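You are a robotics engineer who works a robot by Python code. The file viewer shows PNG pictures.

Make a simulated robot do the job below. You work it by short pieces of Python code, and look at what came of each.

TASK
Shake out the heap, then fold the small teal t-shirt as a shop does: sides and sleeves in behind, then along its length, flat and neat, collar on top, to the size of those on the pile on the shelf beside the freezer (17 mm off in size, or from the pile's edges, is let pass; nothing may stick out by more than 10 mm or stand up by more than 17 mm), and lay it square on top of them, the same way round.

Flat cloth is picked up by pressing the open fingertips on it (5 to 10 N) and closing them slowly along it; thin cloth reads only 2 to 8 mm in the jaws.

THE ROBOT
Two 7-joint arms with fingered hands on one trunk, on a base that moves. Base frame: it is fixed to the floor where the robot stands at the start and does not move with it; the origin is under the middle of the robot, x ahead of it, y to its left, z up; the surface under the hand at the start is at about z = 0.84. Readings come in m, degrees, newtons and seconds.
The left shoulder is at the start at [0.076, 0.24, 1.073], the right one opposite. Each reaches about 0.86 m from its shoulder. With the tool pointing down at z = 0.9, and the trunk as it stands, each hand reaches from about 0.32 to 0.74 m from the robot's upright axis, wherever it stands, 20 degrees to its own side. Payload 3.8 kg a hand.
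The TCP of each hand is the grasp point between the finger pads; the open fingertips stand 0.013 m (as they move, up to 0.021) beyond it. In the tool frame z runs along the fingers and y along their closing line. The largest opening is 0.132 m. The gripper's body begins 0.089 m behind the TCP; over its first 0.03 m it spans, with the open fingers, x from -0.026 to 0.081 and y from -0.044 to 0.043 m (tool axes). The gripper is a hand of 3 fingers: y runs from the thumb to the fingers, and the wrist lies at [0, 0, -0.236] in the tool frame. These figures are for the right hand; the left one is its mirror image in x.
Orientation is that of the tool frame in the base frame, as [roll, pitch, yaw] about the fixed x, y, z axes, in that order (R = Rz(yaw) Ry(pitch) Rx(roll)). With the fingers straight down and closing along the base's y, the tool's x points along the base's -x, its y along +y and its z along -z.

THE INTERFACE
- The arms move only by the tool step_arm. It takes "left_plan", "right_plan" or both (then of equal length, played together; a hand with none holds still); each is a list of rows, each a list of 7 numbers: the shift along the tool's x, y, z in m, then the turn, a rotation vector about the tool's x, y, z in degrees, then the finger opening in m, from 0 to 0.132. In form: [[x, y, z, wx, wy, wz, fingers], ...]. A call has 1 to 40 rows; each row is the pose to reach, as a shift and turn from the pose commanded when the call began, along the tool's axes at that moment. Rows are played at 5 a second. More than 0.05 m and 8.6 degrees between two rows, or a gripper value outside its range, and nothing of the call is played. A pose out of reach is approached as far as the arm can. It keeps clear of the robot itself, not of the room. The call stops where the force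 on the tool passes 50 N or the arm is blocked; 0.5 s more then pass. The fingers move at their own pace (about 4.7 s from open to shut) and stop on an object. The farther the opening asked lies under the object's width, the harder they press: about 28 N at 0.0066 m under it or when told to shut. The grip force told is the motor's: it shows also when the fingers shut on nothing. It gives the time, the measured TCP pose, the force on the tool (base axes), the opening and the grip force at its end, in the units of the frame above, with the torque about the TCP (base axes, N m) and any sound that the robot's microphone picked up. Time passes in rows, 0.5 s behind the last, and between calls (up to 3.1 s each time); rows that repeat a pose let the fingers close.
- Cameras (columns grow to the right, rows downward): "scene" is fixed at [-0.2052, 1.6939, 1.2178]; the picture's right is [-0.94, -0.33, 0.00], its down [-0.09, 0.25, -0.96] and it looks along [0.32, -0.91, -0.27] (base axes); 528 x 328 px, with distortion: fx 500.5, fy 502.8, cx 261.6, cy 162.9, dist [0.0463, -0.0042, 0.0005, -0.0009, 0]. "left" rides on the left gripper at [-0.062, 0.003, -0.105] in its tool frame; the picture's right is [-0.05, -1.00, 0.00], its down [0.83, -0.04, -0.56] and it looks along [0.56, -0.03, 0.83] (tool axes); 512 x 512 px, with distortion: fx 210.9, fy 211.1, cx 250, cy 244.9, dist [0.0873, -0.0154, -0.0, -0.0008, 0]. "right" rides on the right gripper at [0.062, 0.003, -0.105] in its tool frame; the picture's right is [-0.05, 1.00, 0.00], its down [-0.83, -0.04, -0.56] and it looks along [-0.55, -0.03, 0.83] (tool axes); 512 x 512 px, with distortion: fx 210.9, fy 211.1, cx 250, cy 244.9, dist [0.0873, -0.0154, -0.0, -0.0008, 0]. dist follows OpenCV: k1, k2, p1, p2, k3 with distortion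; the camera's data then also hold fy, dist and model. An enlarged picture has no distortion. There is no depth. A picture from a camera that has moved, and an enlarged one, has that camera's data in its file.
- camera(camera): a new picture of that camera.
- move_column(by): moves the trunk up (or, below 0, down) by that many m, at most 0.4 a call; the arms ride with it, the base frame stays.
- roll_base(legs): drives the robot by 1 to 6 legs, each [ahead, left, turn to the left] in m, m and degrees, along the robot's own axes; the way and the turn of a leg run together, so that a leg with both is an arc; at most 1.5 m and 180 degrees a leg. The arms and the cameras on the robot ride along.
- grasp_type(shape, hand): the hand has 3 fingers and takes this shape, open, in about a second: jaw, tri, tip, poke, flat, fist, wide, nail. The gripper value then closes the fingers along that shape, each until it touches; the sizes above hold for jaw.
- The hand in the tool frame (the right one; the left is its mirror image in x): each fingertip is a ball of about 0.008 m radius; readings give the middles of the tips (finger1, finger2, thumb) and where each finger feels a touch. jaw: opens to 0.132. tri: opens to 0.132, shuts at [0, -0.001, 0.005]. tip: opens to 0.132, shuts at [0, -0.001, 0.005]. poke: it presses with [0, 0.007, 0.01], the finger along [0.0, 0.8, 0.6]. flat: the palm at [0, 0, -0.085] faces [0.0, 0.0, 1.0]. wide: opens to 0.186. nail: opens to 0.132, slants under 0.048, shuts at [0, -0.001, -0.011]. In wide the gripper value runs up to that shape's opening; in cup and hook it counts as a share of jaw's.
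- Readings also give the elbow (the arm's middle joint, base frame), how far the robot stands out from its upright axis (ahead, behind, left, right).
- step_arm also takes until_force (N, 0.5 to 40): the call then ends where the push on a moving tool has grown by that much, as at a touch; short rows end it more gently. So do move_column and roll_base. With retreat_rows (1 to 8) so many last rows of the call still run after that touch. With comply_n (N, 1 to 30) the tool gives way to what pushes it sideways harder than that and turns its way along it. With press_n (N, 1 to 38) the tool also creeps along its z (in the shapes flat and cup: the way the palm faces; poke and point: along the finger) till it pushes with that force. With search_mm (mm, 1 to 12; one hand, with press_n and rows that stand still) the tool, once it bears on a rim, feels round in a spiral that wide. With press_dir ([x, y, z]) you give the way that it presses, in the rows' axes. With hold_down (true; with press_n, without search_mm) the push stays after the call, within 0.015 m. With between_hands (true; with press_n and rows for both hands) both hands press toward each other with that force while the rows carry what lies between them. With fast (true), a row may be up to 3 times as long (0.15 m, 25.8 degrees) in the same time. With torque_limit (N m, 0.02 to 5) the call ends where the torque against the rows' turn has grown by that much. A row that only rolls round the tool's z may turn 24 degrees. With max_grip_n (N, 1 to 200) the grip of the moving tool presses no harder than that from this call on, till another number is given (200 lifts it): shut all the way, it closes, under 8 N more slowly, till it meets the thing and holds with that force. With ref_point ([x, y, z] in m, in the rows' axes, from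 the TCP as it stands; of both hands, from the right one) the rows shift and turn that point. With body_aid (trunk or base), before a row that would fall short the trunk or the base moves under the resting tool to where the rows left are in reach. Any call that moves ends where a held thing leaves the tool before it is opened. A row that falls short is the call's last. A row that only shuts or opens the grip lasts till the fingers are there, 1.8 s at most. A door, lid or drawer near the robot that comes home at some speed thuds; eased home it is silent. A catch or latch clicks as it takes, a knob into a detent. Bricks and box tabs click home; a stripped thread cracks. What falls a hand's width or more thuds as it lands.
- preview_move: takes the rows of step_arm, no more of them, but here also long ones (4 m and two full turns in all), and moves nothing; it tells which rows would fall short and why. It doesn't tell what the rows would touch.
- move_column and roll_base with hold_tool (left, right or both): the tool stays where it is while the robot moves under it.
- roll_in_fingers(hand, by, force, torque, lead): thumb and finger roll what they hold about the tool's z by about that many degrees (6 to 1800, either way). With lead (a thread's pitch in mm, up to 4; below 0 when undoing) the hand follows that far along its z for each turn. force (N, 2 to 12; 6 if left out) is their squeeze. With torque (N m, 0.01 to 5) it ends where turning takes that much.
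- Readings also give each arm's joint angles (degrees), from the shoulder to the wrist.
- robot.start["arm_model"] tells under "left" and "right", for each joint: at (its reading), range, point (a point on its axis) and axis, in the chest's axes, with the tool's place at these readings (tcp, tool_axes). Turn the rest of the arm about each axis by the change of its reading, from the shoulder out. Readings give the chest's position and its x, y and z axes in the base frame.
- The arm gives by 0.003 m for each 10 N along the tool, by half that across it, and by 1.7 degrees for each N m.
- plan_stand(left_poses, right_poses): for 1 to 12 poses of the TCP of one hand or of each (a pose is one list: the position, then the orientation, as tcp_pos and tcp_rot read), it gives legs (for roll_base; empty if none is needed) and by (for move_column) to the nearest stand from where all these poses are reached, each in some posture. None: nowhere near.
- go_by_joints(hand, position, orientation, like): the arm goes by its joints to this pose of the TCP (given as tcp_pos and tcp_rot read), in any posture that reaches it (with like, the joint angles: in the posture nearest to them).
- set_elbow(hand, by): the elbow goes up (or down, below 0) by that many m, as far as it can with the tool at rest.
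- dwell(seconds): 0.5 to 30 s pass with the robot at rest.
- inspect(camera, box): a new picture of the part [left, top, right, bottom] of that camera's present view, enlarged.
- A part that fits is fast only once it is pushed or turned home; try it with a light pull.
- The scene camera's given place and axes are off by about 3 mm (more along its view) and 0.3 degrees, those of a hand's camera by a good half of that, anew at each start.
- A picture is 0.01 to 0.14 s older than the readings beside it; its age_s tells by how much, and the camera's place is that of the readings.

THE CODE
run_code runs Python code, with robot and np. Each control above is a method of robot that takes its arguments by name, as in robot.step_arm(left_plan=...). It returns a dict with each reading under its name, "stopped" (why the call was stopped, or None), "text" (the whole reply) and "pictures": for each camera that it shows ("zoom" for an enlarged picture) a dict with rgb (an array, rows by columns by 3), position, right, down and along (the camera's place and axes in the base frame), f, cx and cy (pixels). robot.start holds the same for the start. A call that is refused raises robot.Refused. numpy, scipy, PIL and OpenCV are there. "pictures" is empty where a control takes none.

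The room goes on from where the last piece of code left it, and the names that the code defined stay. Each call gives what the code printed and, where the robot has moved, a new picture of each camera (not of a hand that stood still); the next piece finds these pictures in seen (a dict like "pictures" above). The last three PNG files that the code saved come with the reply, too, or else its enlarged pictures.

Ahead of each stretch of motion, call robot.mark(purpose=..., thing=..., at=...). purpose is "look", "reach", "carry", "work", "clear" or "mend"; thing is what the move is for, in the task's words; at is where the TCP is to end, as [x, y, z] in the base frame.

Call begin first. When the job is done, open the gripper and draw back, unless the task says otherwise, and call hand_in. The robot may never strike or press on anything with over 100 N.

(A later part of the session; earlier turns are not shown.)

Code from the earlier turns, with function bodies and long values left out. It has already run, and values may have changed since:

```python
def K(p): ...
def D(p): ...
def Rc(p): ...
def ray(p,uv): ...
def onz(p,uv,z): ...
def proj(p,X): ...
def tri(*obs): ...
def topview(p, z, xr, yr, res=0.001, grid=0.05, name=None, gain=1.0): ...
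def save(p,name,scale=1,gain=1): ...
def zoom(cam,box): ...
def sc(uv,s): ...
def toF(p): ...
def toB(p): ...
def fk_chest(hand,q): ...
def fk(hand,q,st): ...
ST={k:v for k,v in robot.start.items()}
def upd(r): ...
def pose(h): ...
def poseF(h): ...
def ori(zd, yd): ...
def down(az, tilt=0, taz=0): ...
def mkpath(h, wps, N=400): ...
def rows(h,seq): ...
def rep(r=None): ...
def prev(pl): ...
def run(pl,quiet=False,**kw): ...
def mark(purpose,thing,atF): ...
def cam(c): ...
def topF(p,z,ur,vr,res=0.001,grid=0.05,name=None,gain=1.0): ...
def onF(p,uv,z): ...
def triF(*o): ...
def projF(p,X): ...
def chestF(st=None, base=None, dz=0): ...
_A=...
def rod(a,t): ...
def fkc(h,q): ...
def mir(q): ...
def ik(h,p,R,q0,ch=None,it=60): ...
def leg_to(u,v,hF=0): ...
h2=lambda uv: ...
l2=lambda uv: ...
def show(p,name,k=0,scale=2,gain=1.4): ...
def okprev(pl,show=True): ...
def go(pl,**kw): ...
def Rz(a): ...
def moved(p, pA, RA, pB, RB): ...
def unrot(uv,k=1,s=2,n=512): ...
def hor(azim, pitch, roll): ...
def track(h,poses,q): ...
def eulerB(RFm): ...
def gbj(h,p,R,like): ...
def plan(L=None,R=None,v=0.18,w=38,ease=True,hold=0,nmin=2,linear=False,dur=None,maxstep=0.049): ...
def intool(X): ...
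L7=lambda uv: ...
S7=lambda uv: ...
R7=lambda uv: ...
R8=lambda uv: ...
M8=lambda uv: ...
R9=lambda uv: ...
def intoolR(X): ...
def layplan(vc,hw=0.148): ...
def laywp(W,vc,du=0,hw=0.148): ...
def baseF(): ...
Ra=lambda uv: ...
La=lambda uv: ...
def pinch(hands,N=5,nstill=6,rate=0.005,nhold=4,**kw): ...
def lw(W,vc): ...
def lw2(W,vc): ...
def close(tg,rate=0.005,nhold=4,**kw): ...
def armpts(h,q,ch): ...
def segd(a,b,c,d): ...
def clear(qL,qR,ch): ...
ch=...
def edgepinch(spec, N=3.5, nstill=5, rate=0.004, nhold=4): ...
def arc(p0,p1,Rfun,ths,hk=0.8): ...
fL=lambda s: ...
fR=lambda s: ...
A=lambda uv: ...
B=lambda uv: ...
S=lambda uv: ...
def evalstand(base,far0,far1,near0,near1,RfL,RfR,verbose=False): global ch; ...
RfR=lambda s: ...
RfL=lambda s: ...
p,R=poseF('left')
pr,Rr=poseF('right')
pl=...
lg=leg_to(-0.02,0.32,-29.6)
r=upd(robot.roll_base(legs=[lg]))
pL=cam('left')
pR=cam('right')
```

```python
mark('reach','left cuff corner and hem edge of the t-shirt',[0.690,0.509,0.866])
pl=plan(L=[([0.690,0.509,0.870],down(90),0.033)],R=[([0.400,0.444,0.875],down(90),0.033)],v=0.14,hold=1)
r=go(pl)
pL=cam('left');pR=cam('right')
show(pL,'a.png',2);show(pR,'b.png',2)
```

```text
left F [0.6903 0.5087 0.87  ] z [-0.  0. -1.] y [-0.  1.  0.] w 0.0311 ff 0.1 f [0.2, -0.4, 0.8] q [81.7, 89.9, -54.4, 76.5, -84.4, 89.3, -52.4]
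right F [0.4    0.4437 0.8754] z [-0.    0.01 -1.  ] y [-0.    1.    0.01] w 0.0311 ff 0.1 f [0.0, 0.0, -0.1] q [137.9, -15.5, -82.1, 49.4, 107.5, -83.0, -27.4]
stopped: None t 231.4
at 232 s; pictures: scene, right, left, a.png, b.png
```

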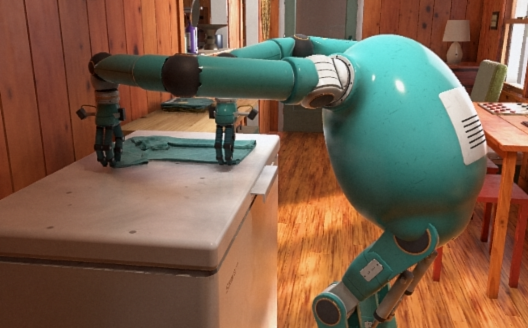

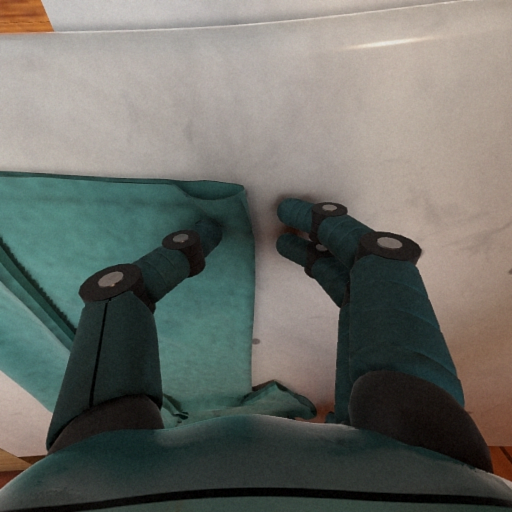

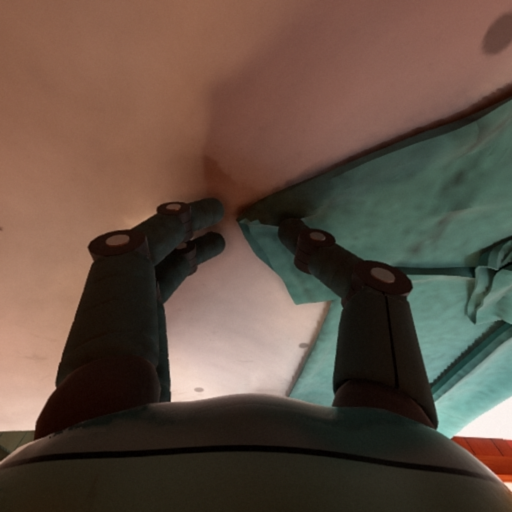

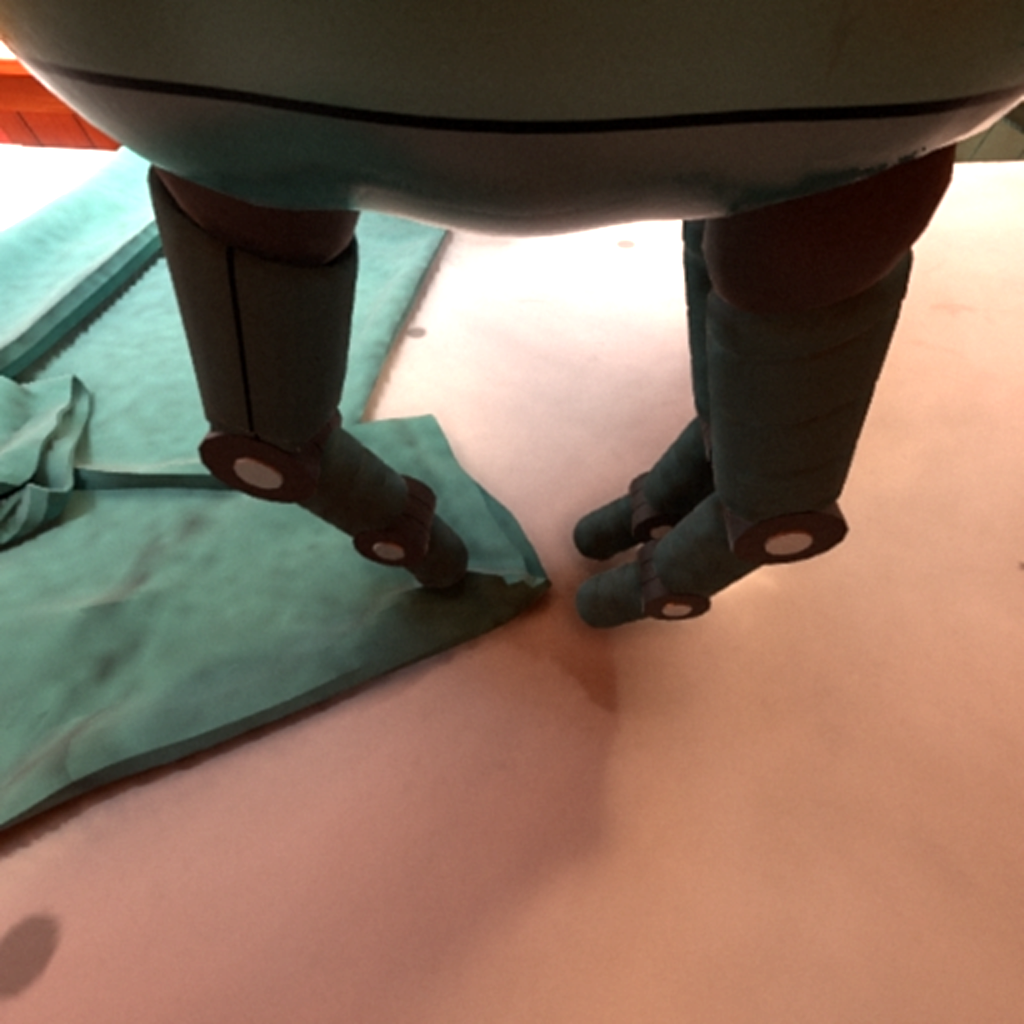

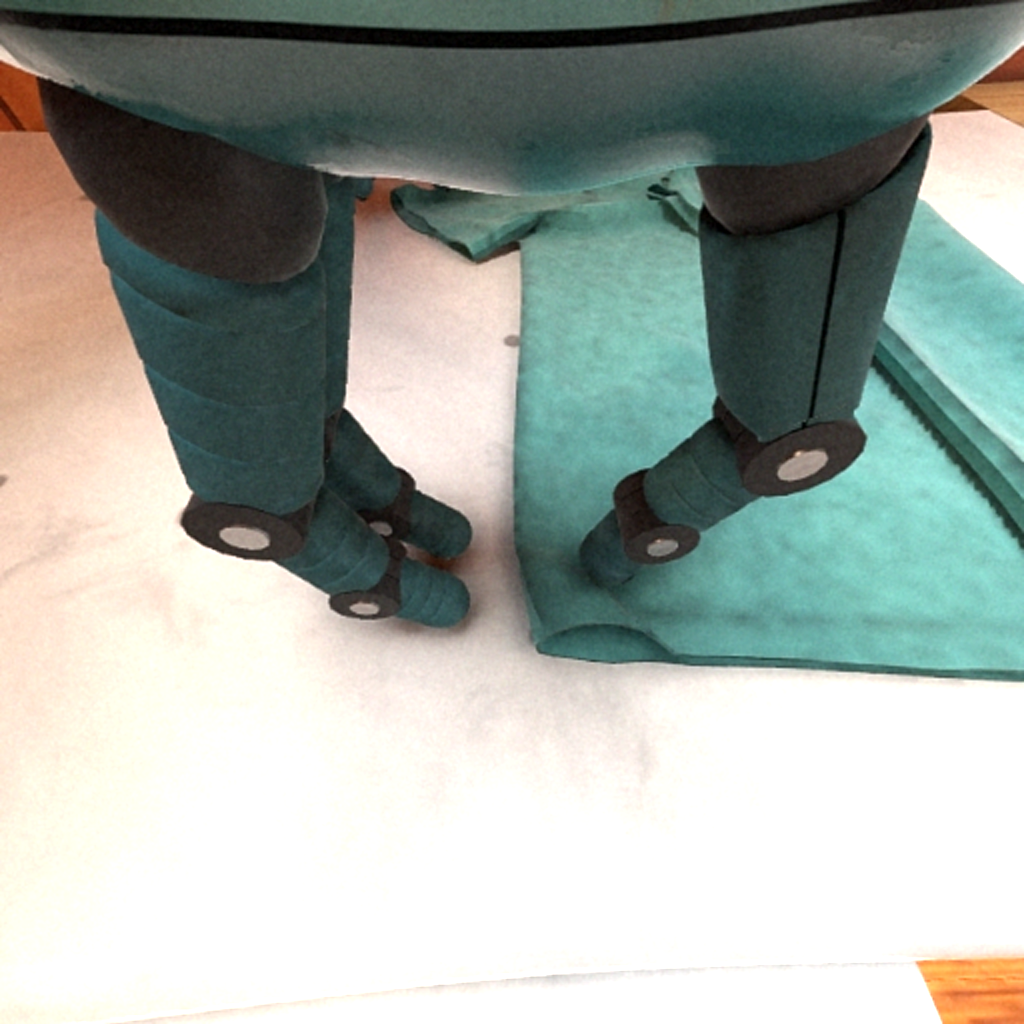

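```python
pl=plan(L=[([0.692,0.509,0.8635],None,None)],R=[([0.400,0.444,0.8695],None,None)],v=0.05)
r=run(pl,quiet=True)
r=edgepinch({'left':[0,-0.014,0],'right':[0,-0.014,0]},N=5)
pL=cam('left');pR=cam('right')
show(pL,'a.png',2);show(pR,'b.png',2)
```

```text
left F [0.6912 0.4946 0.858 ] z [-0.  0. -1.] y [0. 1. 0.] w 0.0081 ff 27.7 f [-0.1, 0.8, 5.0] q [81.6, 87.8, -54.7, 76.3, -85.6, 88.5, -50.9]
right F [0.3995 0.4306 0.8634] z [ 0.    0.01 -1.  ] y [-0.    1.    0.01] w 0.0081 ff 28.1 f [-0.6, 1.1, 5.8] q [135.7, -12.9, -83.1, 54.0, 106.0, -81.6, -25.8]
stopped: None t 236.7
at 237 s; pictures: scene, right, left, a.png, b.png
```

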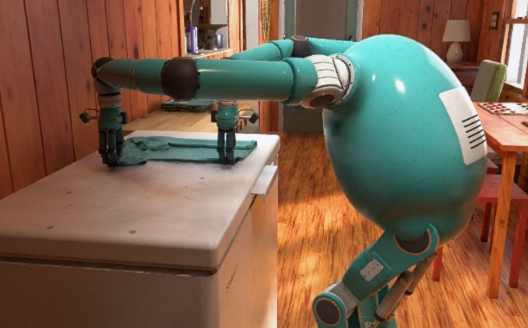

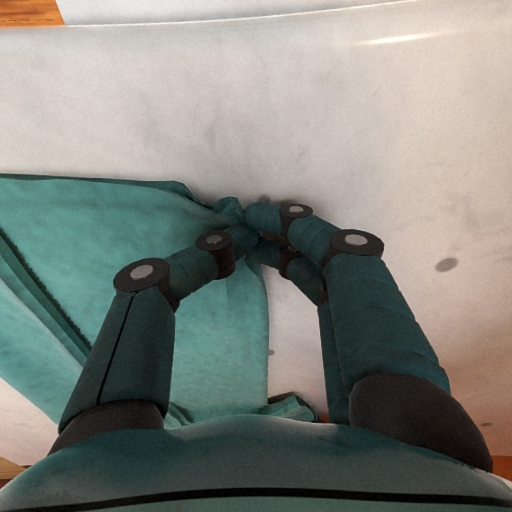

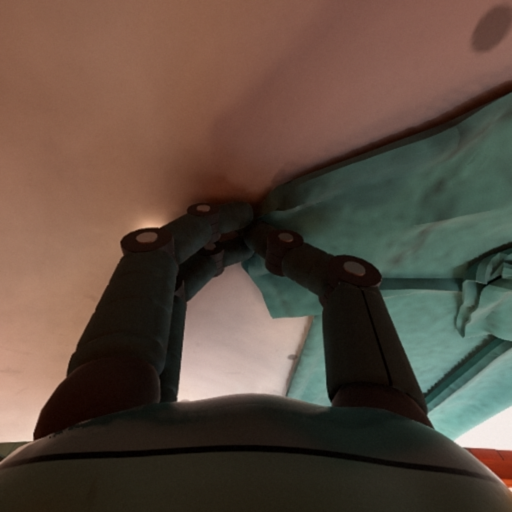

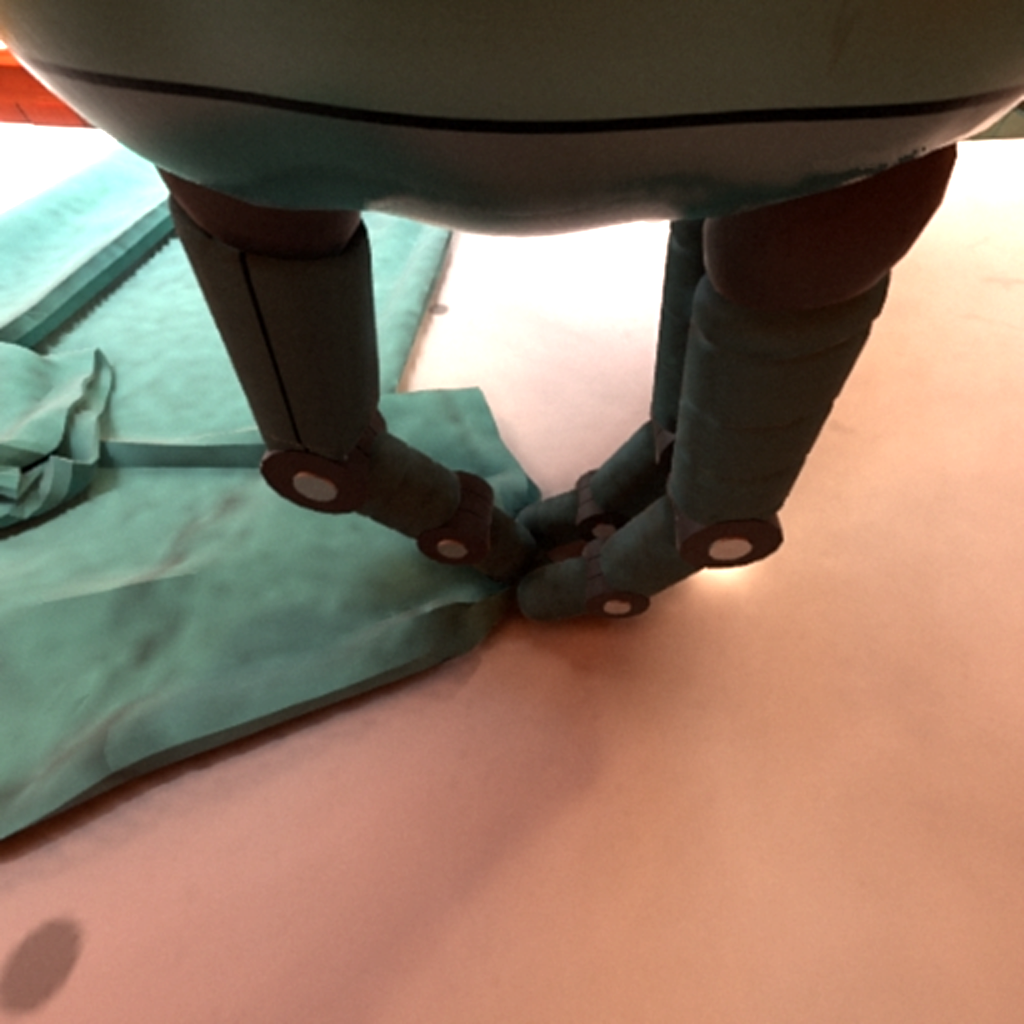

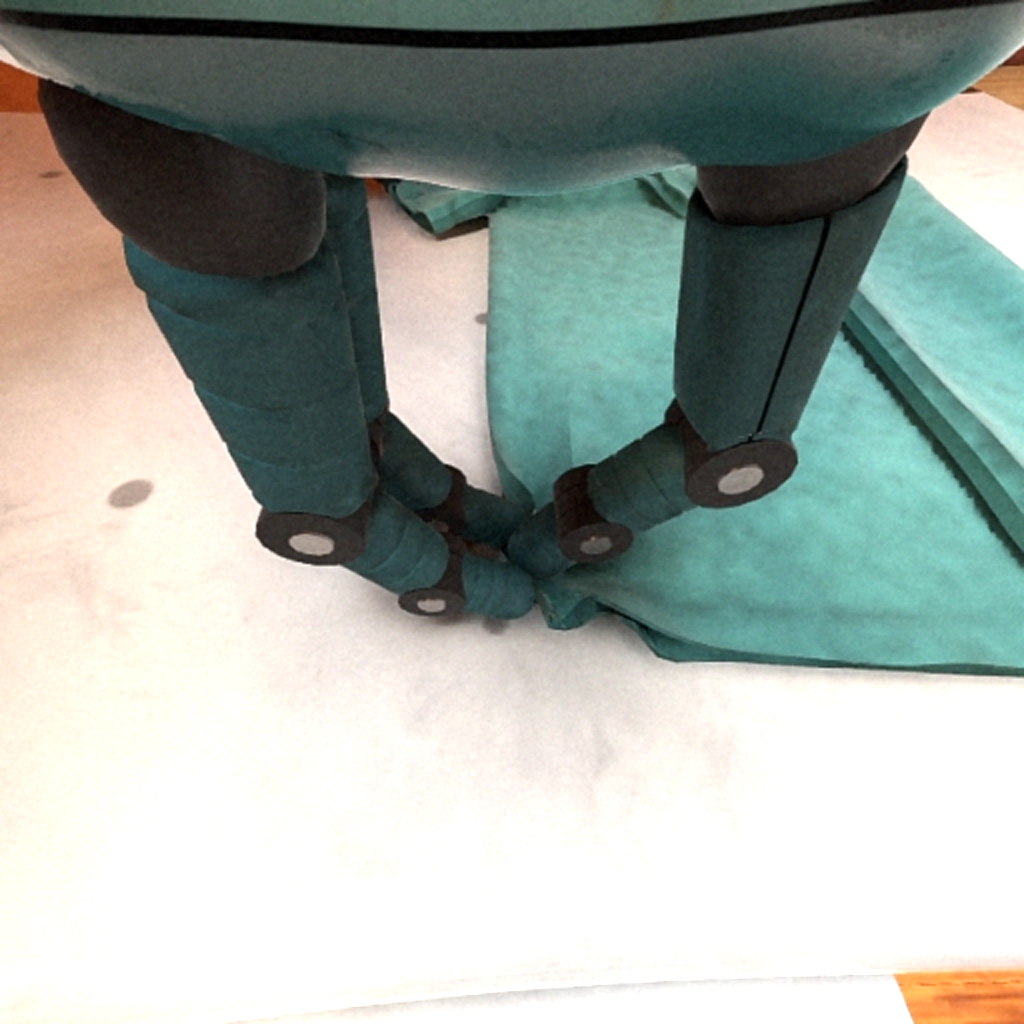

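```python
pl0,_=poseF('left');pr0,_=poseF('right')
eL=np.array([0.692,0.246,0.877]);eR=np.array([0.398,0.311,0.878])
RfL=lambda s: down(90,26*max(0,(s-0.3)/0.7),75)
RfR=lambda s: down(90,24*max(0,(s-0.3)/0.7),90)
ths=[25,50,75,100,125,148]
aL=arc(pl0,eL,RfL,ths,0.8);aR=arc(pr0,eR,RfR,ths,0.8)
mark('work','fold the left side and sleeve of the t-shirt in',eL)
pl=plan(L=[(p,R,0) for p,R in aL],R=[(p,R,0) for p,R in aR],v=0.11)
r=go(pl)
pL=cam('left');pR=cam('right')
show(pL,'a.png',2);show(pR,'b.png',2)
z=zoom('scene',(90,90,290,210));show(z,'c.png',0,1,1.3)
```

```text
left F [0.6922 0.2644 0.9266] z [ 0.09  0.32 -0.94] y [-0.01  0.95  0.32] w 0.0052 ff 28.1 f [0.3, -0.2, 0.1] q [116.0, 49.5, -77.5, 51.6, -98.6, 106.0, -35.5]
right F [0.3994 0.3197 0.9018] z [-0.    0.3  -0.95] y [0.   0.95 0.3 ] w 0.0056 ff 28.4 f [-0.1, -0.3, 0.3] q [124.9, 18.4, -77.3, 86.5, 105.7, -72.1, -26.0]
stopped: None t 240.2
at 241 s; pictures: scene, right, left, a.png, b.png, c.png
```

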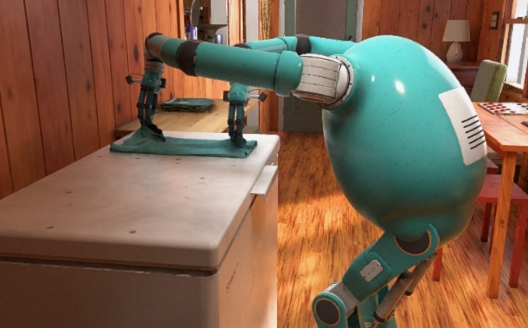

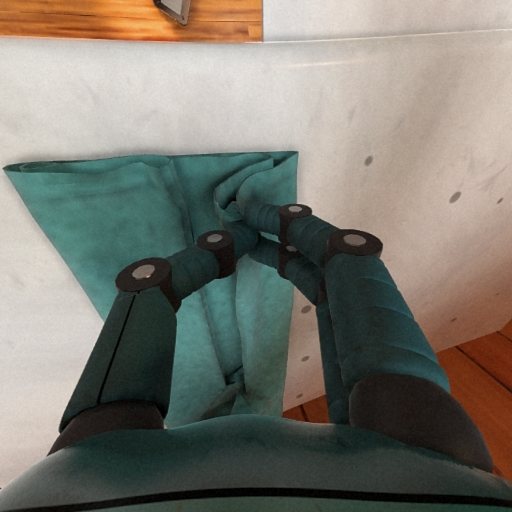

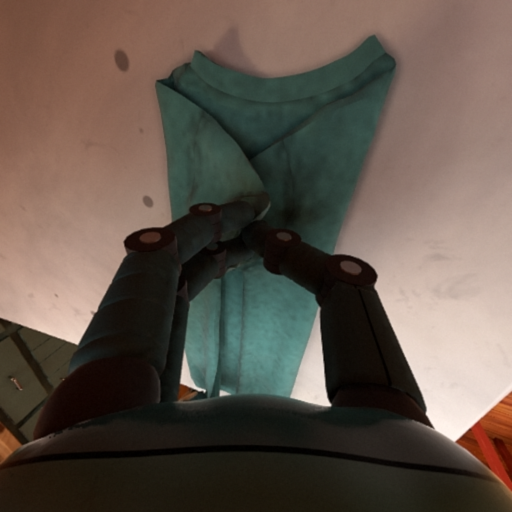

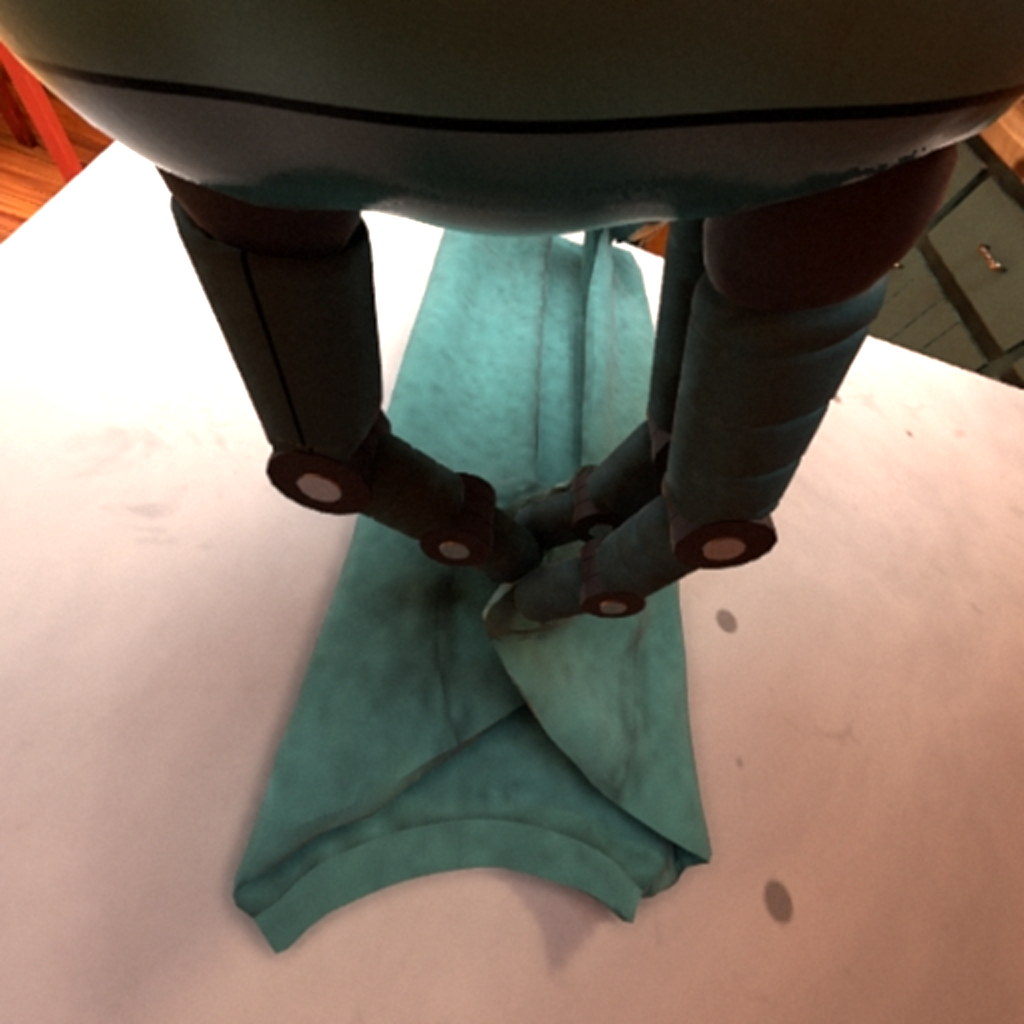

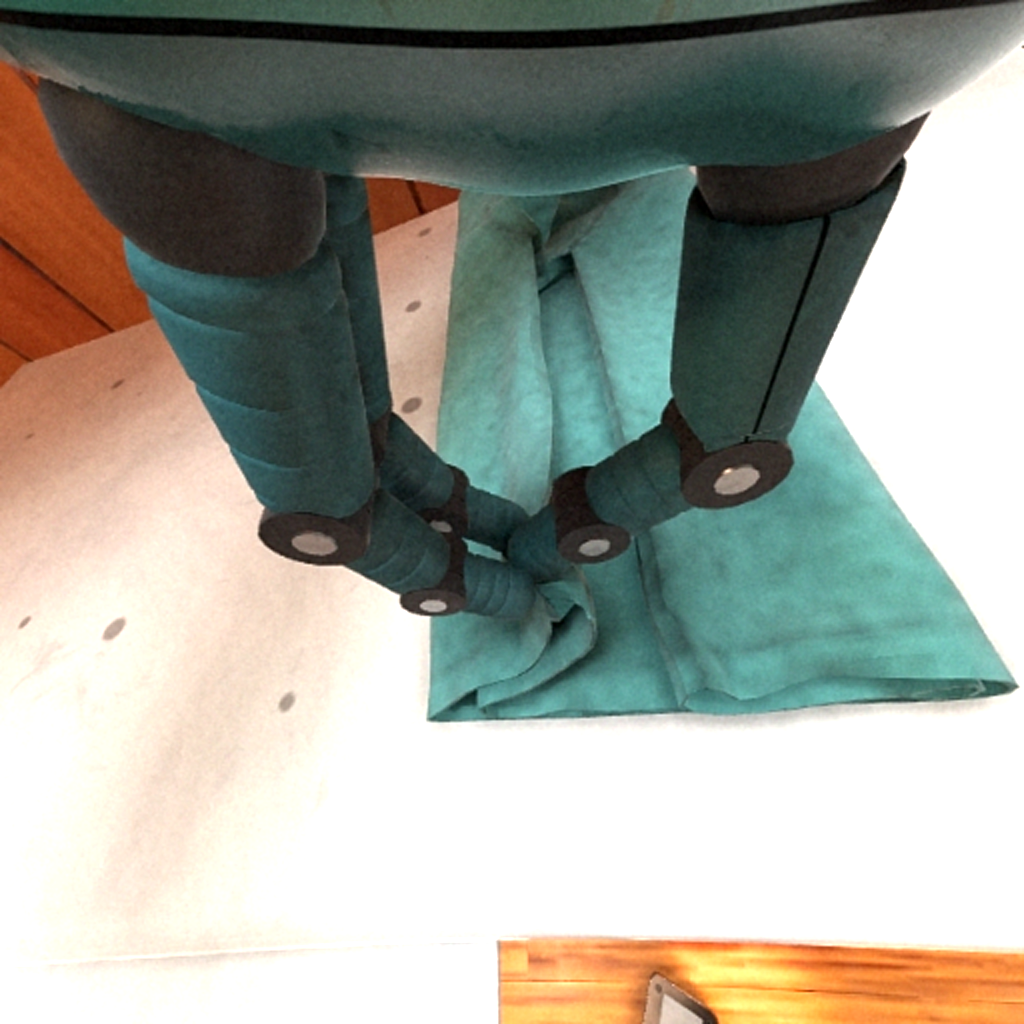

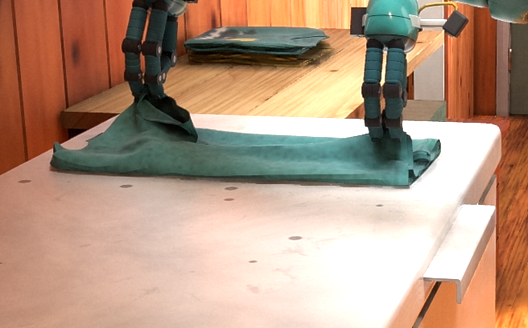

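```python
topF(pL,0.853,(0.33,0.83),(0.13,0.47),0.0005,0.02,'a.png',1.3)
topF(pR,0.858,(0.30,0.80),(0.13,0.47),0.0005,0.02,'b.png',1.1)
```

```text
at 241 s; pictures: a.png, b.png
```

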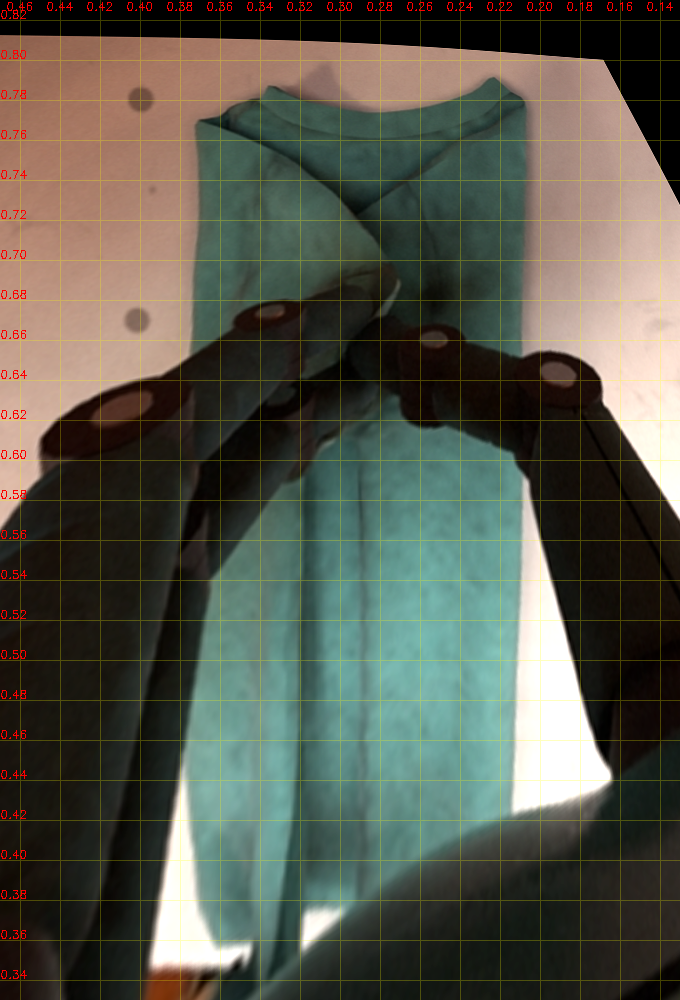

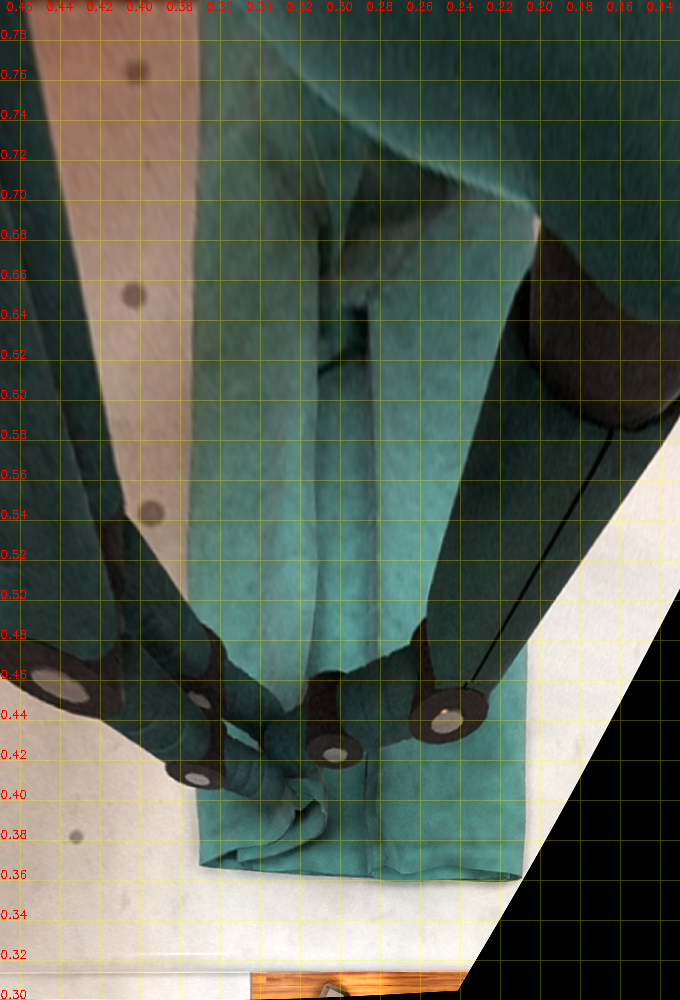

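```python
eL=np.array([0.692,0.249,0.879]);eR=np.array([0.398,0.314,0.877])
pl=plan(L=[([0.692,0.254,0.900],RfL(0.92),0),(eL,RfL(1),0)],R=[([0.3985,0.316,0.888],RfR(0.92),0),(eR,RfR(1),0)],v=0.08,hold=1)
r=go(pl)
pL=cam('left');pR=cam('right')
show(pL,'a.png',2);show(pR,'b.png',2)
z=zoom('scene',(90,90,290,210));show(z,'c.png',0,1,1.3)
```

```text
left F [0.6918 0.2493 0.8786] z [ 0.11  0.43 -0.9 ] y [-0.03  0.9   0.43] w 0.0033 ff 28.0 f [-0.2, -0.4, 0.6] q [113.7, 40.8, -81.8, 43.3, -102.5, 104.5, -35.3]
right F [0.3975 0.3138 0.8764] z [ 0.    0.41 -0.91] y [0.   0.91 0.41] w 0.0052 ff 28.1 f [0.0, 0.1, 0.5] q [118.2, 22.1, -76.9, 90.7, 103.3, -66.0, -28.0]
stopped: None t 243.3
at 243 s; pictures: scene, right, left, a.png, b.png, c.png
```

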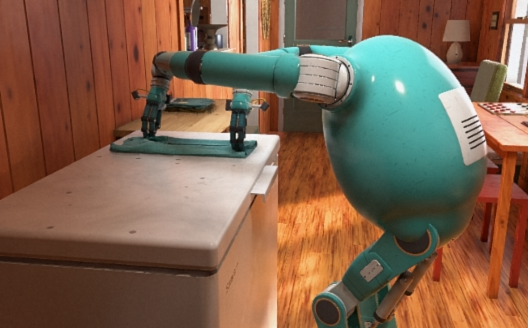

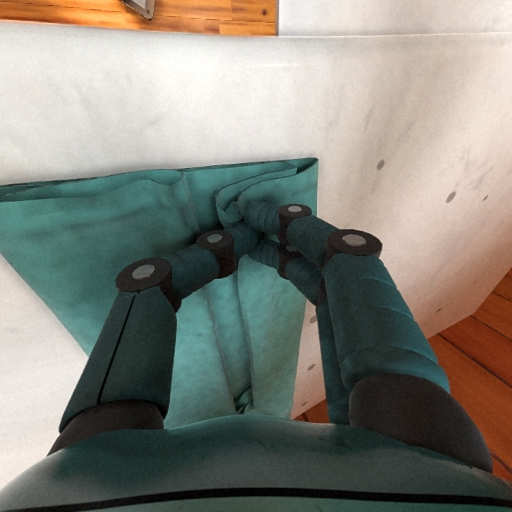

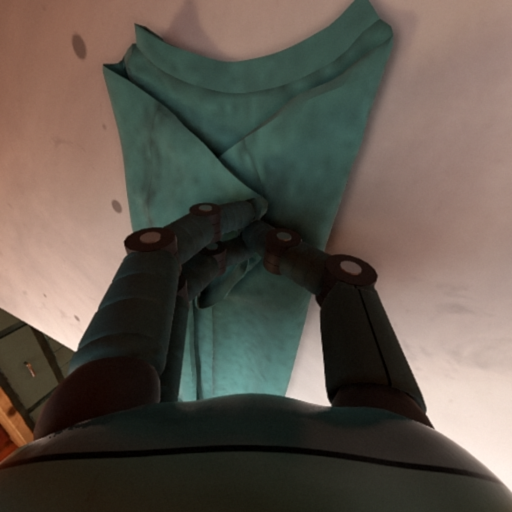

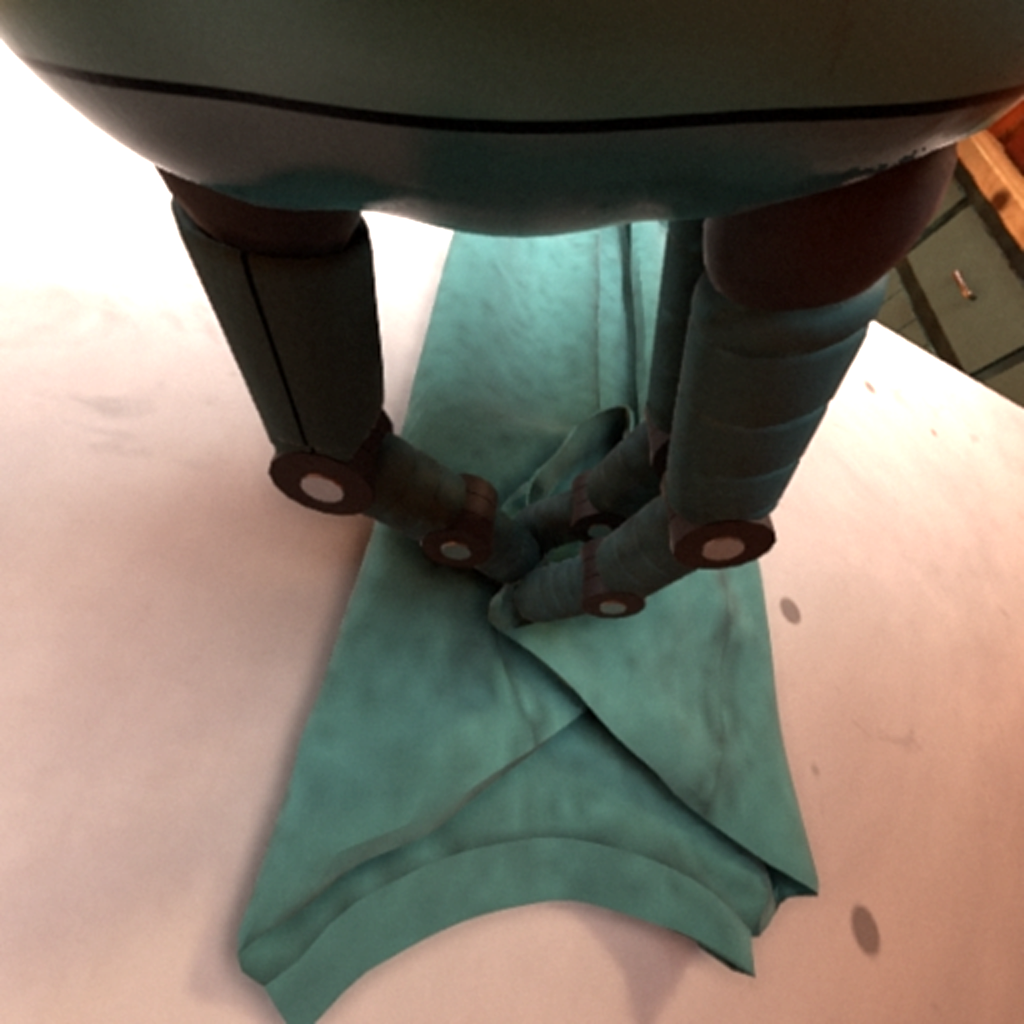

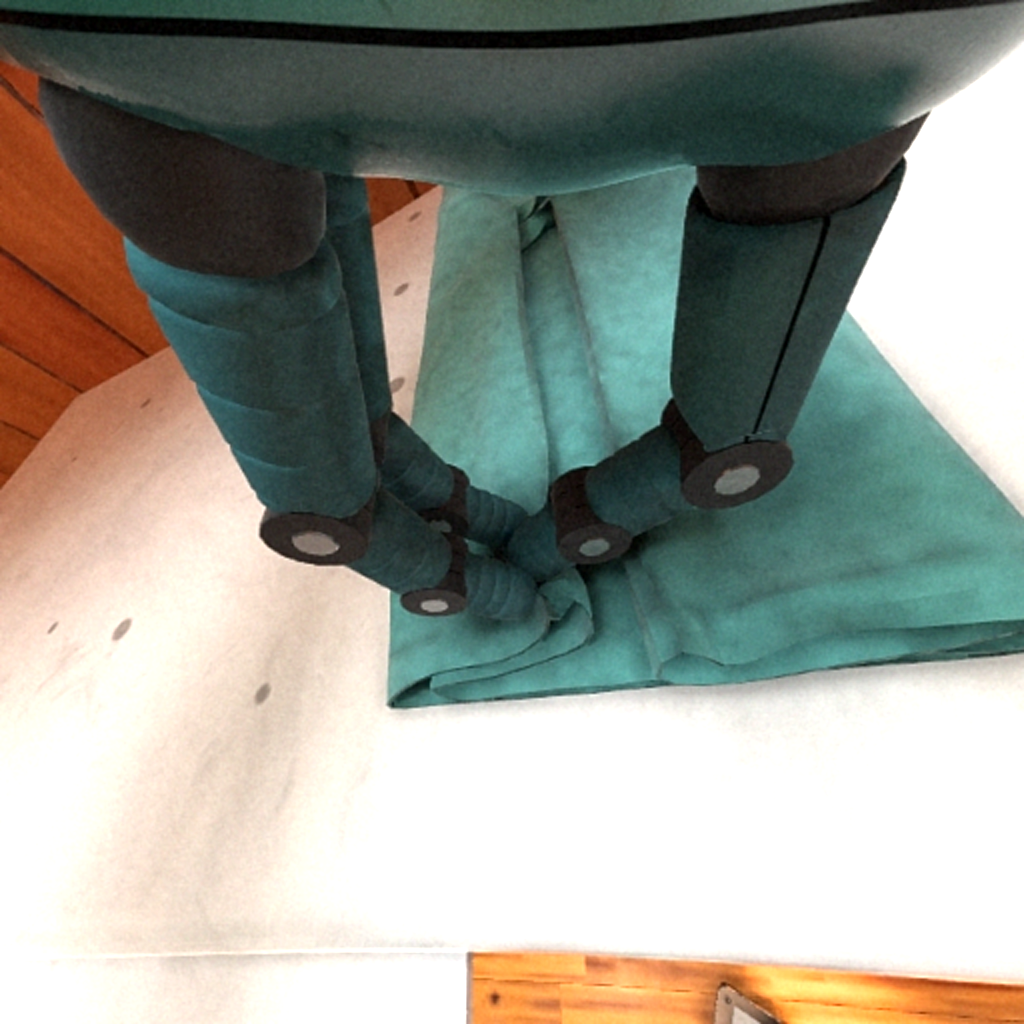

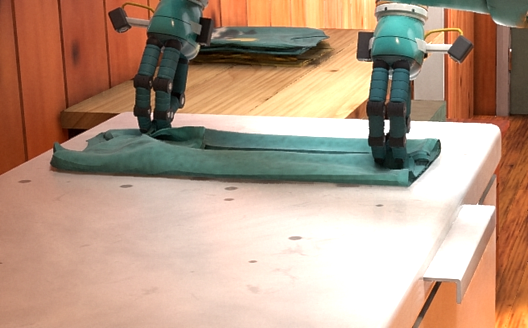

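```python
pl0,Rl=poseF('left');pr0,Rr=poseF('right')
mark('clear','left flap of the t-shirt',[0.675,0.29,0.95])
pl={'left':[(pl0+np.array([0,-0.002*(i+1)/5,0.006*(i+1)/5]),Rl,0.004+0.022*(i+1)/5) for i in range(5)],
    'right':[(pr0+np.array([0,-0.002*(i+1)/5,0.006*(i+1)/5]),Rr,0.005+0.021*(i+1)/5) for i in range(5)]}
r=run(pl,quiet=True);print(r['stopped'])
pl0,Rl=poseF('left');pr0,Rr=poseF('right')
pl=plan(L=[(pl0+np.array([0,-0.012,0.03]),Rl,0.034),([0.675,0.29,0.95],down(90),0.07)],R=[(pr0+np.array([0,-0.012,0.03]),Rr,0.034),([0.43,0.29,0.95],down(90),0.07)],v=0.1)
r=go(pl)
pL=cam('left');pR=cam('right')
topF(pL,0.853,(0.33,0.83),(0.13,0.47),0.0005,0.02,'a.png',1.3)
topF(pR,0.858,(0.30,0.80),(0.13,0.47),0.0005,0.02,'b.png',1.1)
z=zoom('scene',(90,110,270,190));show(z,'c.png',0,2,1.4)
```

```text
None
left F [0.6753 0.2899 0.9507] z [-0. -0. -1.] y [-0.  1. -0.] w 0.0692 ff 0.1 f [0.0, -0.3, 0.7] q [110.3, 65.5, -66.6, 66.5, -86.4, 100.3, -33.6]
right F [0.4295 0.2903 0.9496] z [ 0. -0. -1.] y [-0.01  1.   -0.  ] w 0.0696 ff 0.0 f [-0.1, -0.4, -0.2] q [135.7, 10.9, -79.2, 70.1, 107.5, -88.9, -31.8]
stopped: None t 247.2
at 247 s; pictures: scene, right, left, a.png, b.png, c.png
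```

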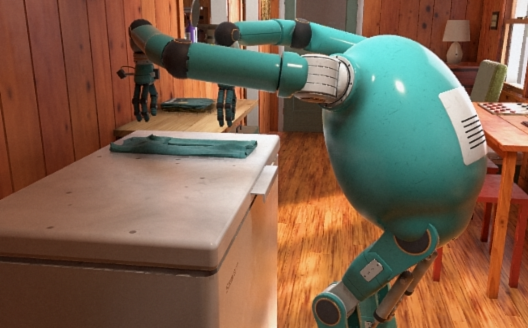

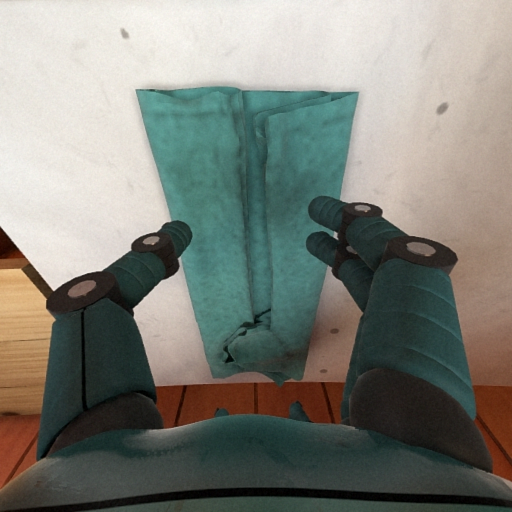

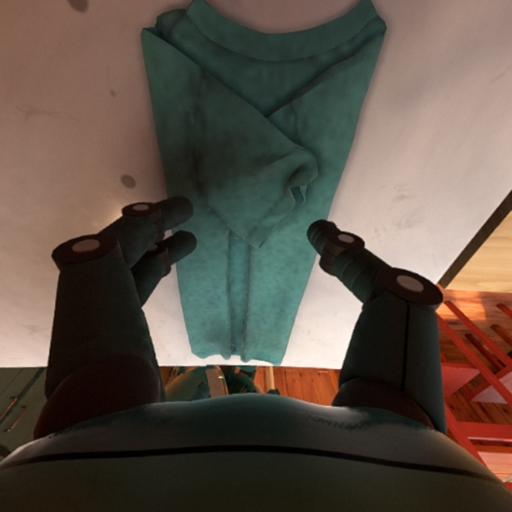

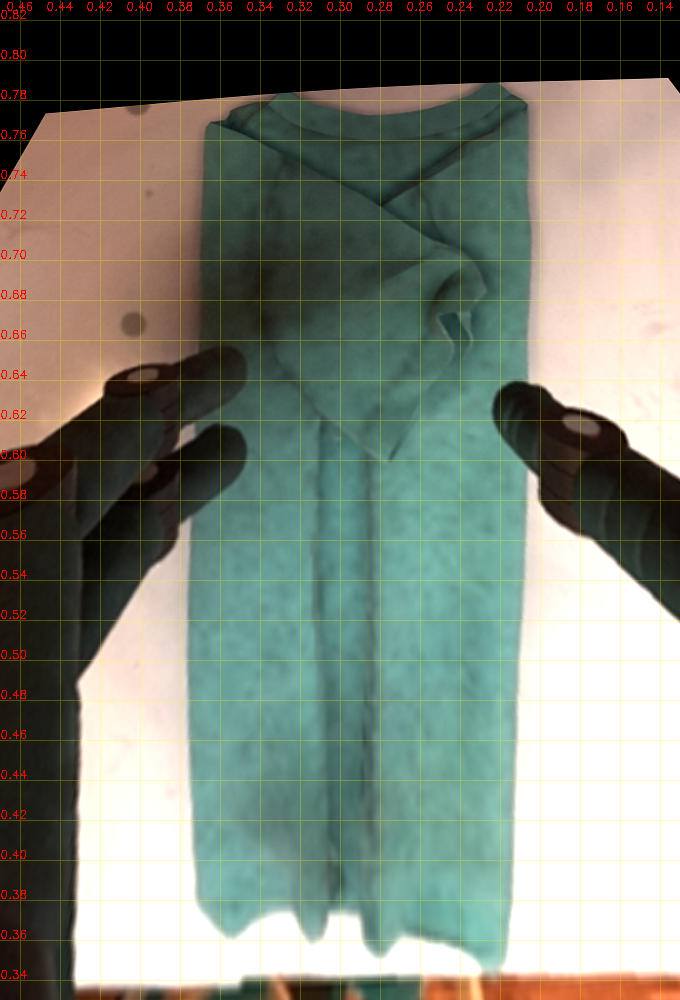

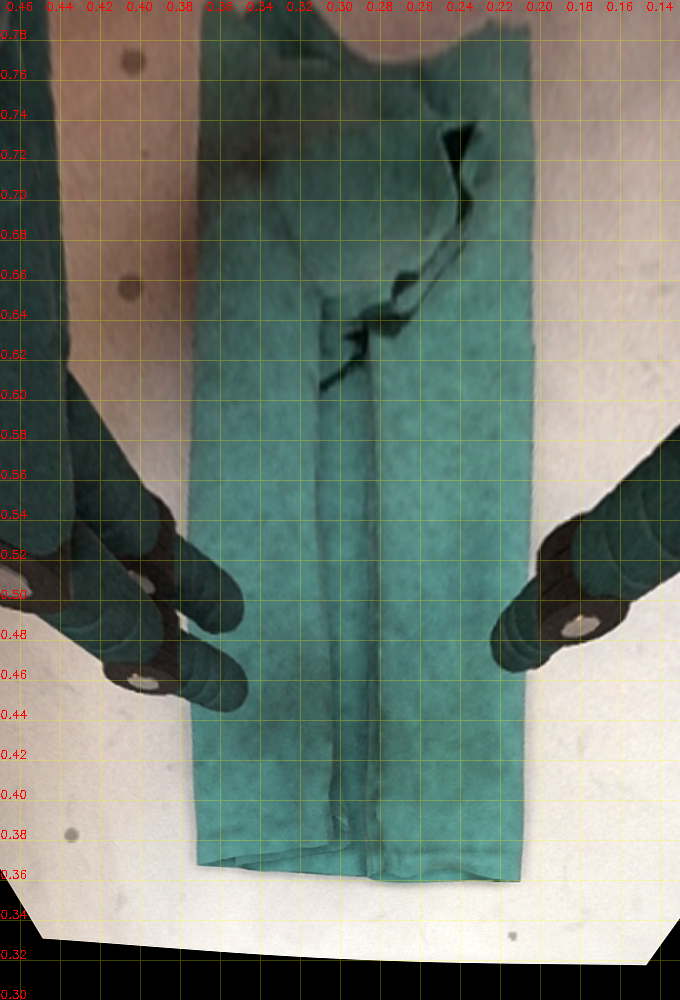

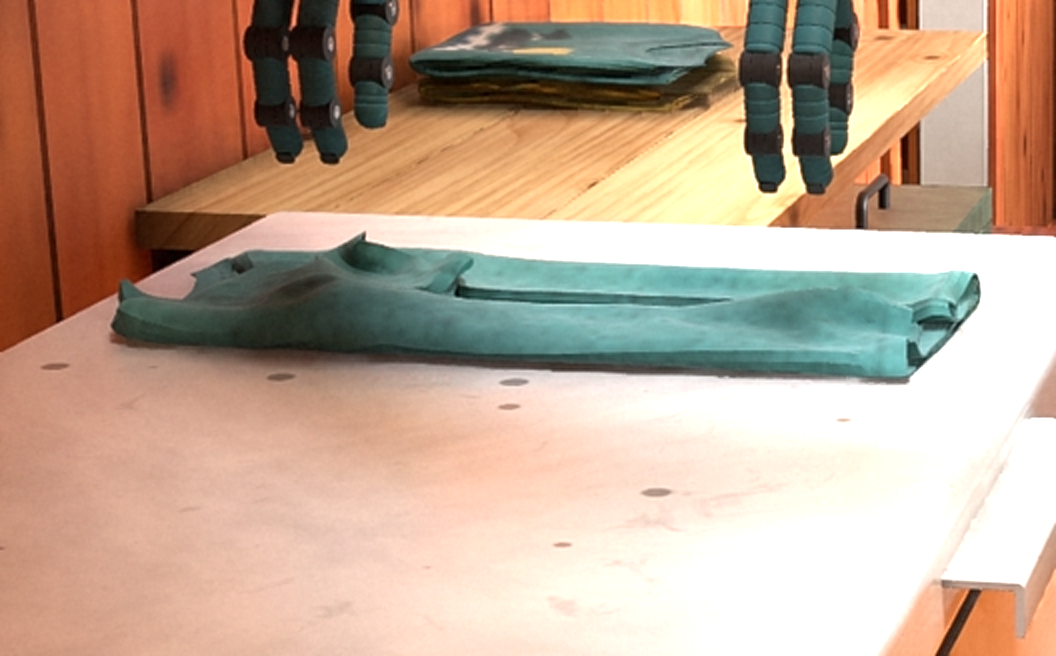

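```python
print(ST['left_fingertips'],ST['right_fingertips'])
pl=plan(L=[([0.725,0.288,0.90],down(90,6,0),0.083),([0.725,0.288,0.872],down(90,6,0),0.083),([0.725,0.277,0.864],down(90,6,0),0.115),([0.65,0.232,0.864],down(90,6,0),0.115)],
        R=[([0.425,0.2905,0.905],down(90),0.082),([0.425,0.2905,0.877],down(90),0.082),([0.425,0.28,0.87],down(90),0.115),([0.35,0.235,0.87],down(90),0.115)],v=0.12)
okprev(pl)
z1=zoom('left',(130,60,400,330));show(z1,'a.png',0,2,1.6)
z2=zoom('right',(190,280,330,420));show(z2,'b.png',2,2,1.8)
```

```text
[[-0.012, 0.0419, 0.0049], [0.0122, 0.0415, 0.005], [0.0005, -0.0448, 0.0044]] [[0.0123, 0.0419, 0.0056], [-0.0128, 0.0425, 0.0055], [0.0005, -0.0428, 0.0037]]
16 rows: ['every row is in reach']
at 247 s; pictures: scene, a.png, b.png
```

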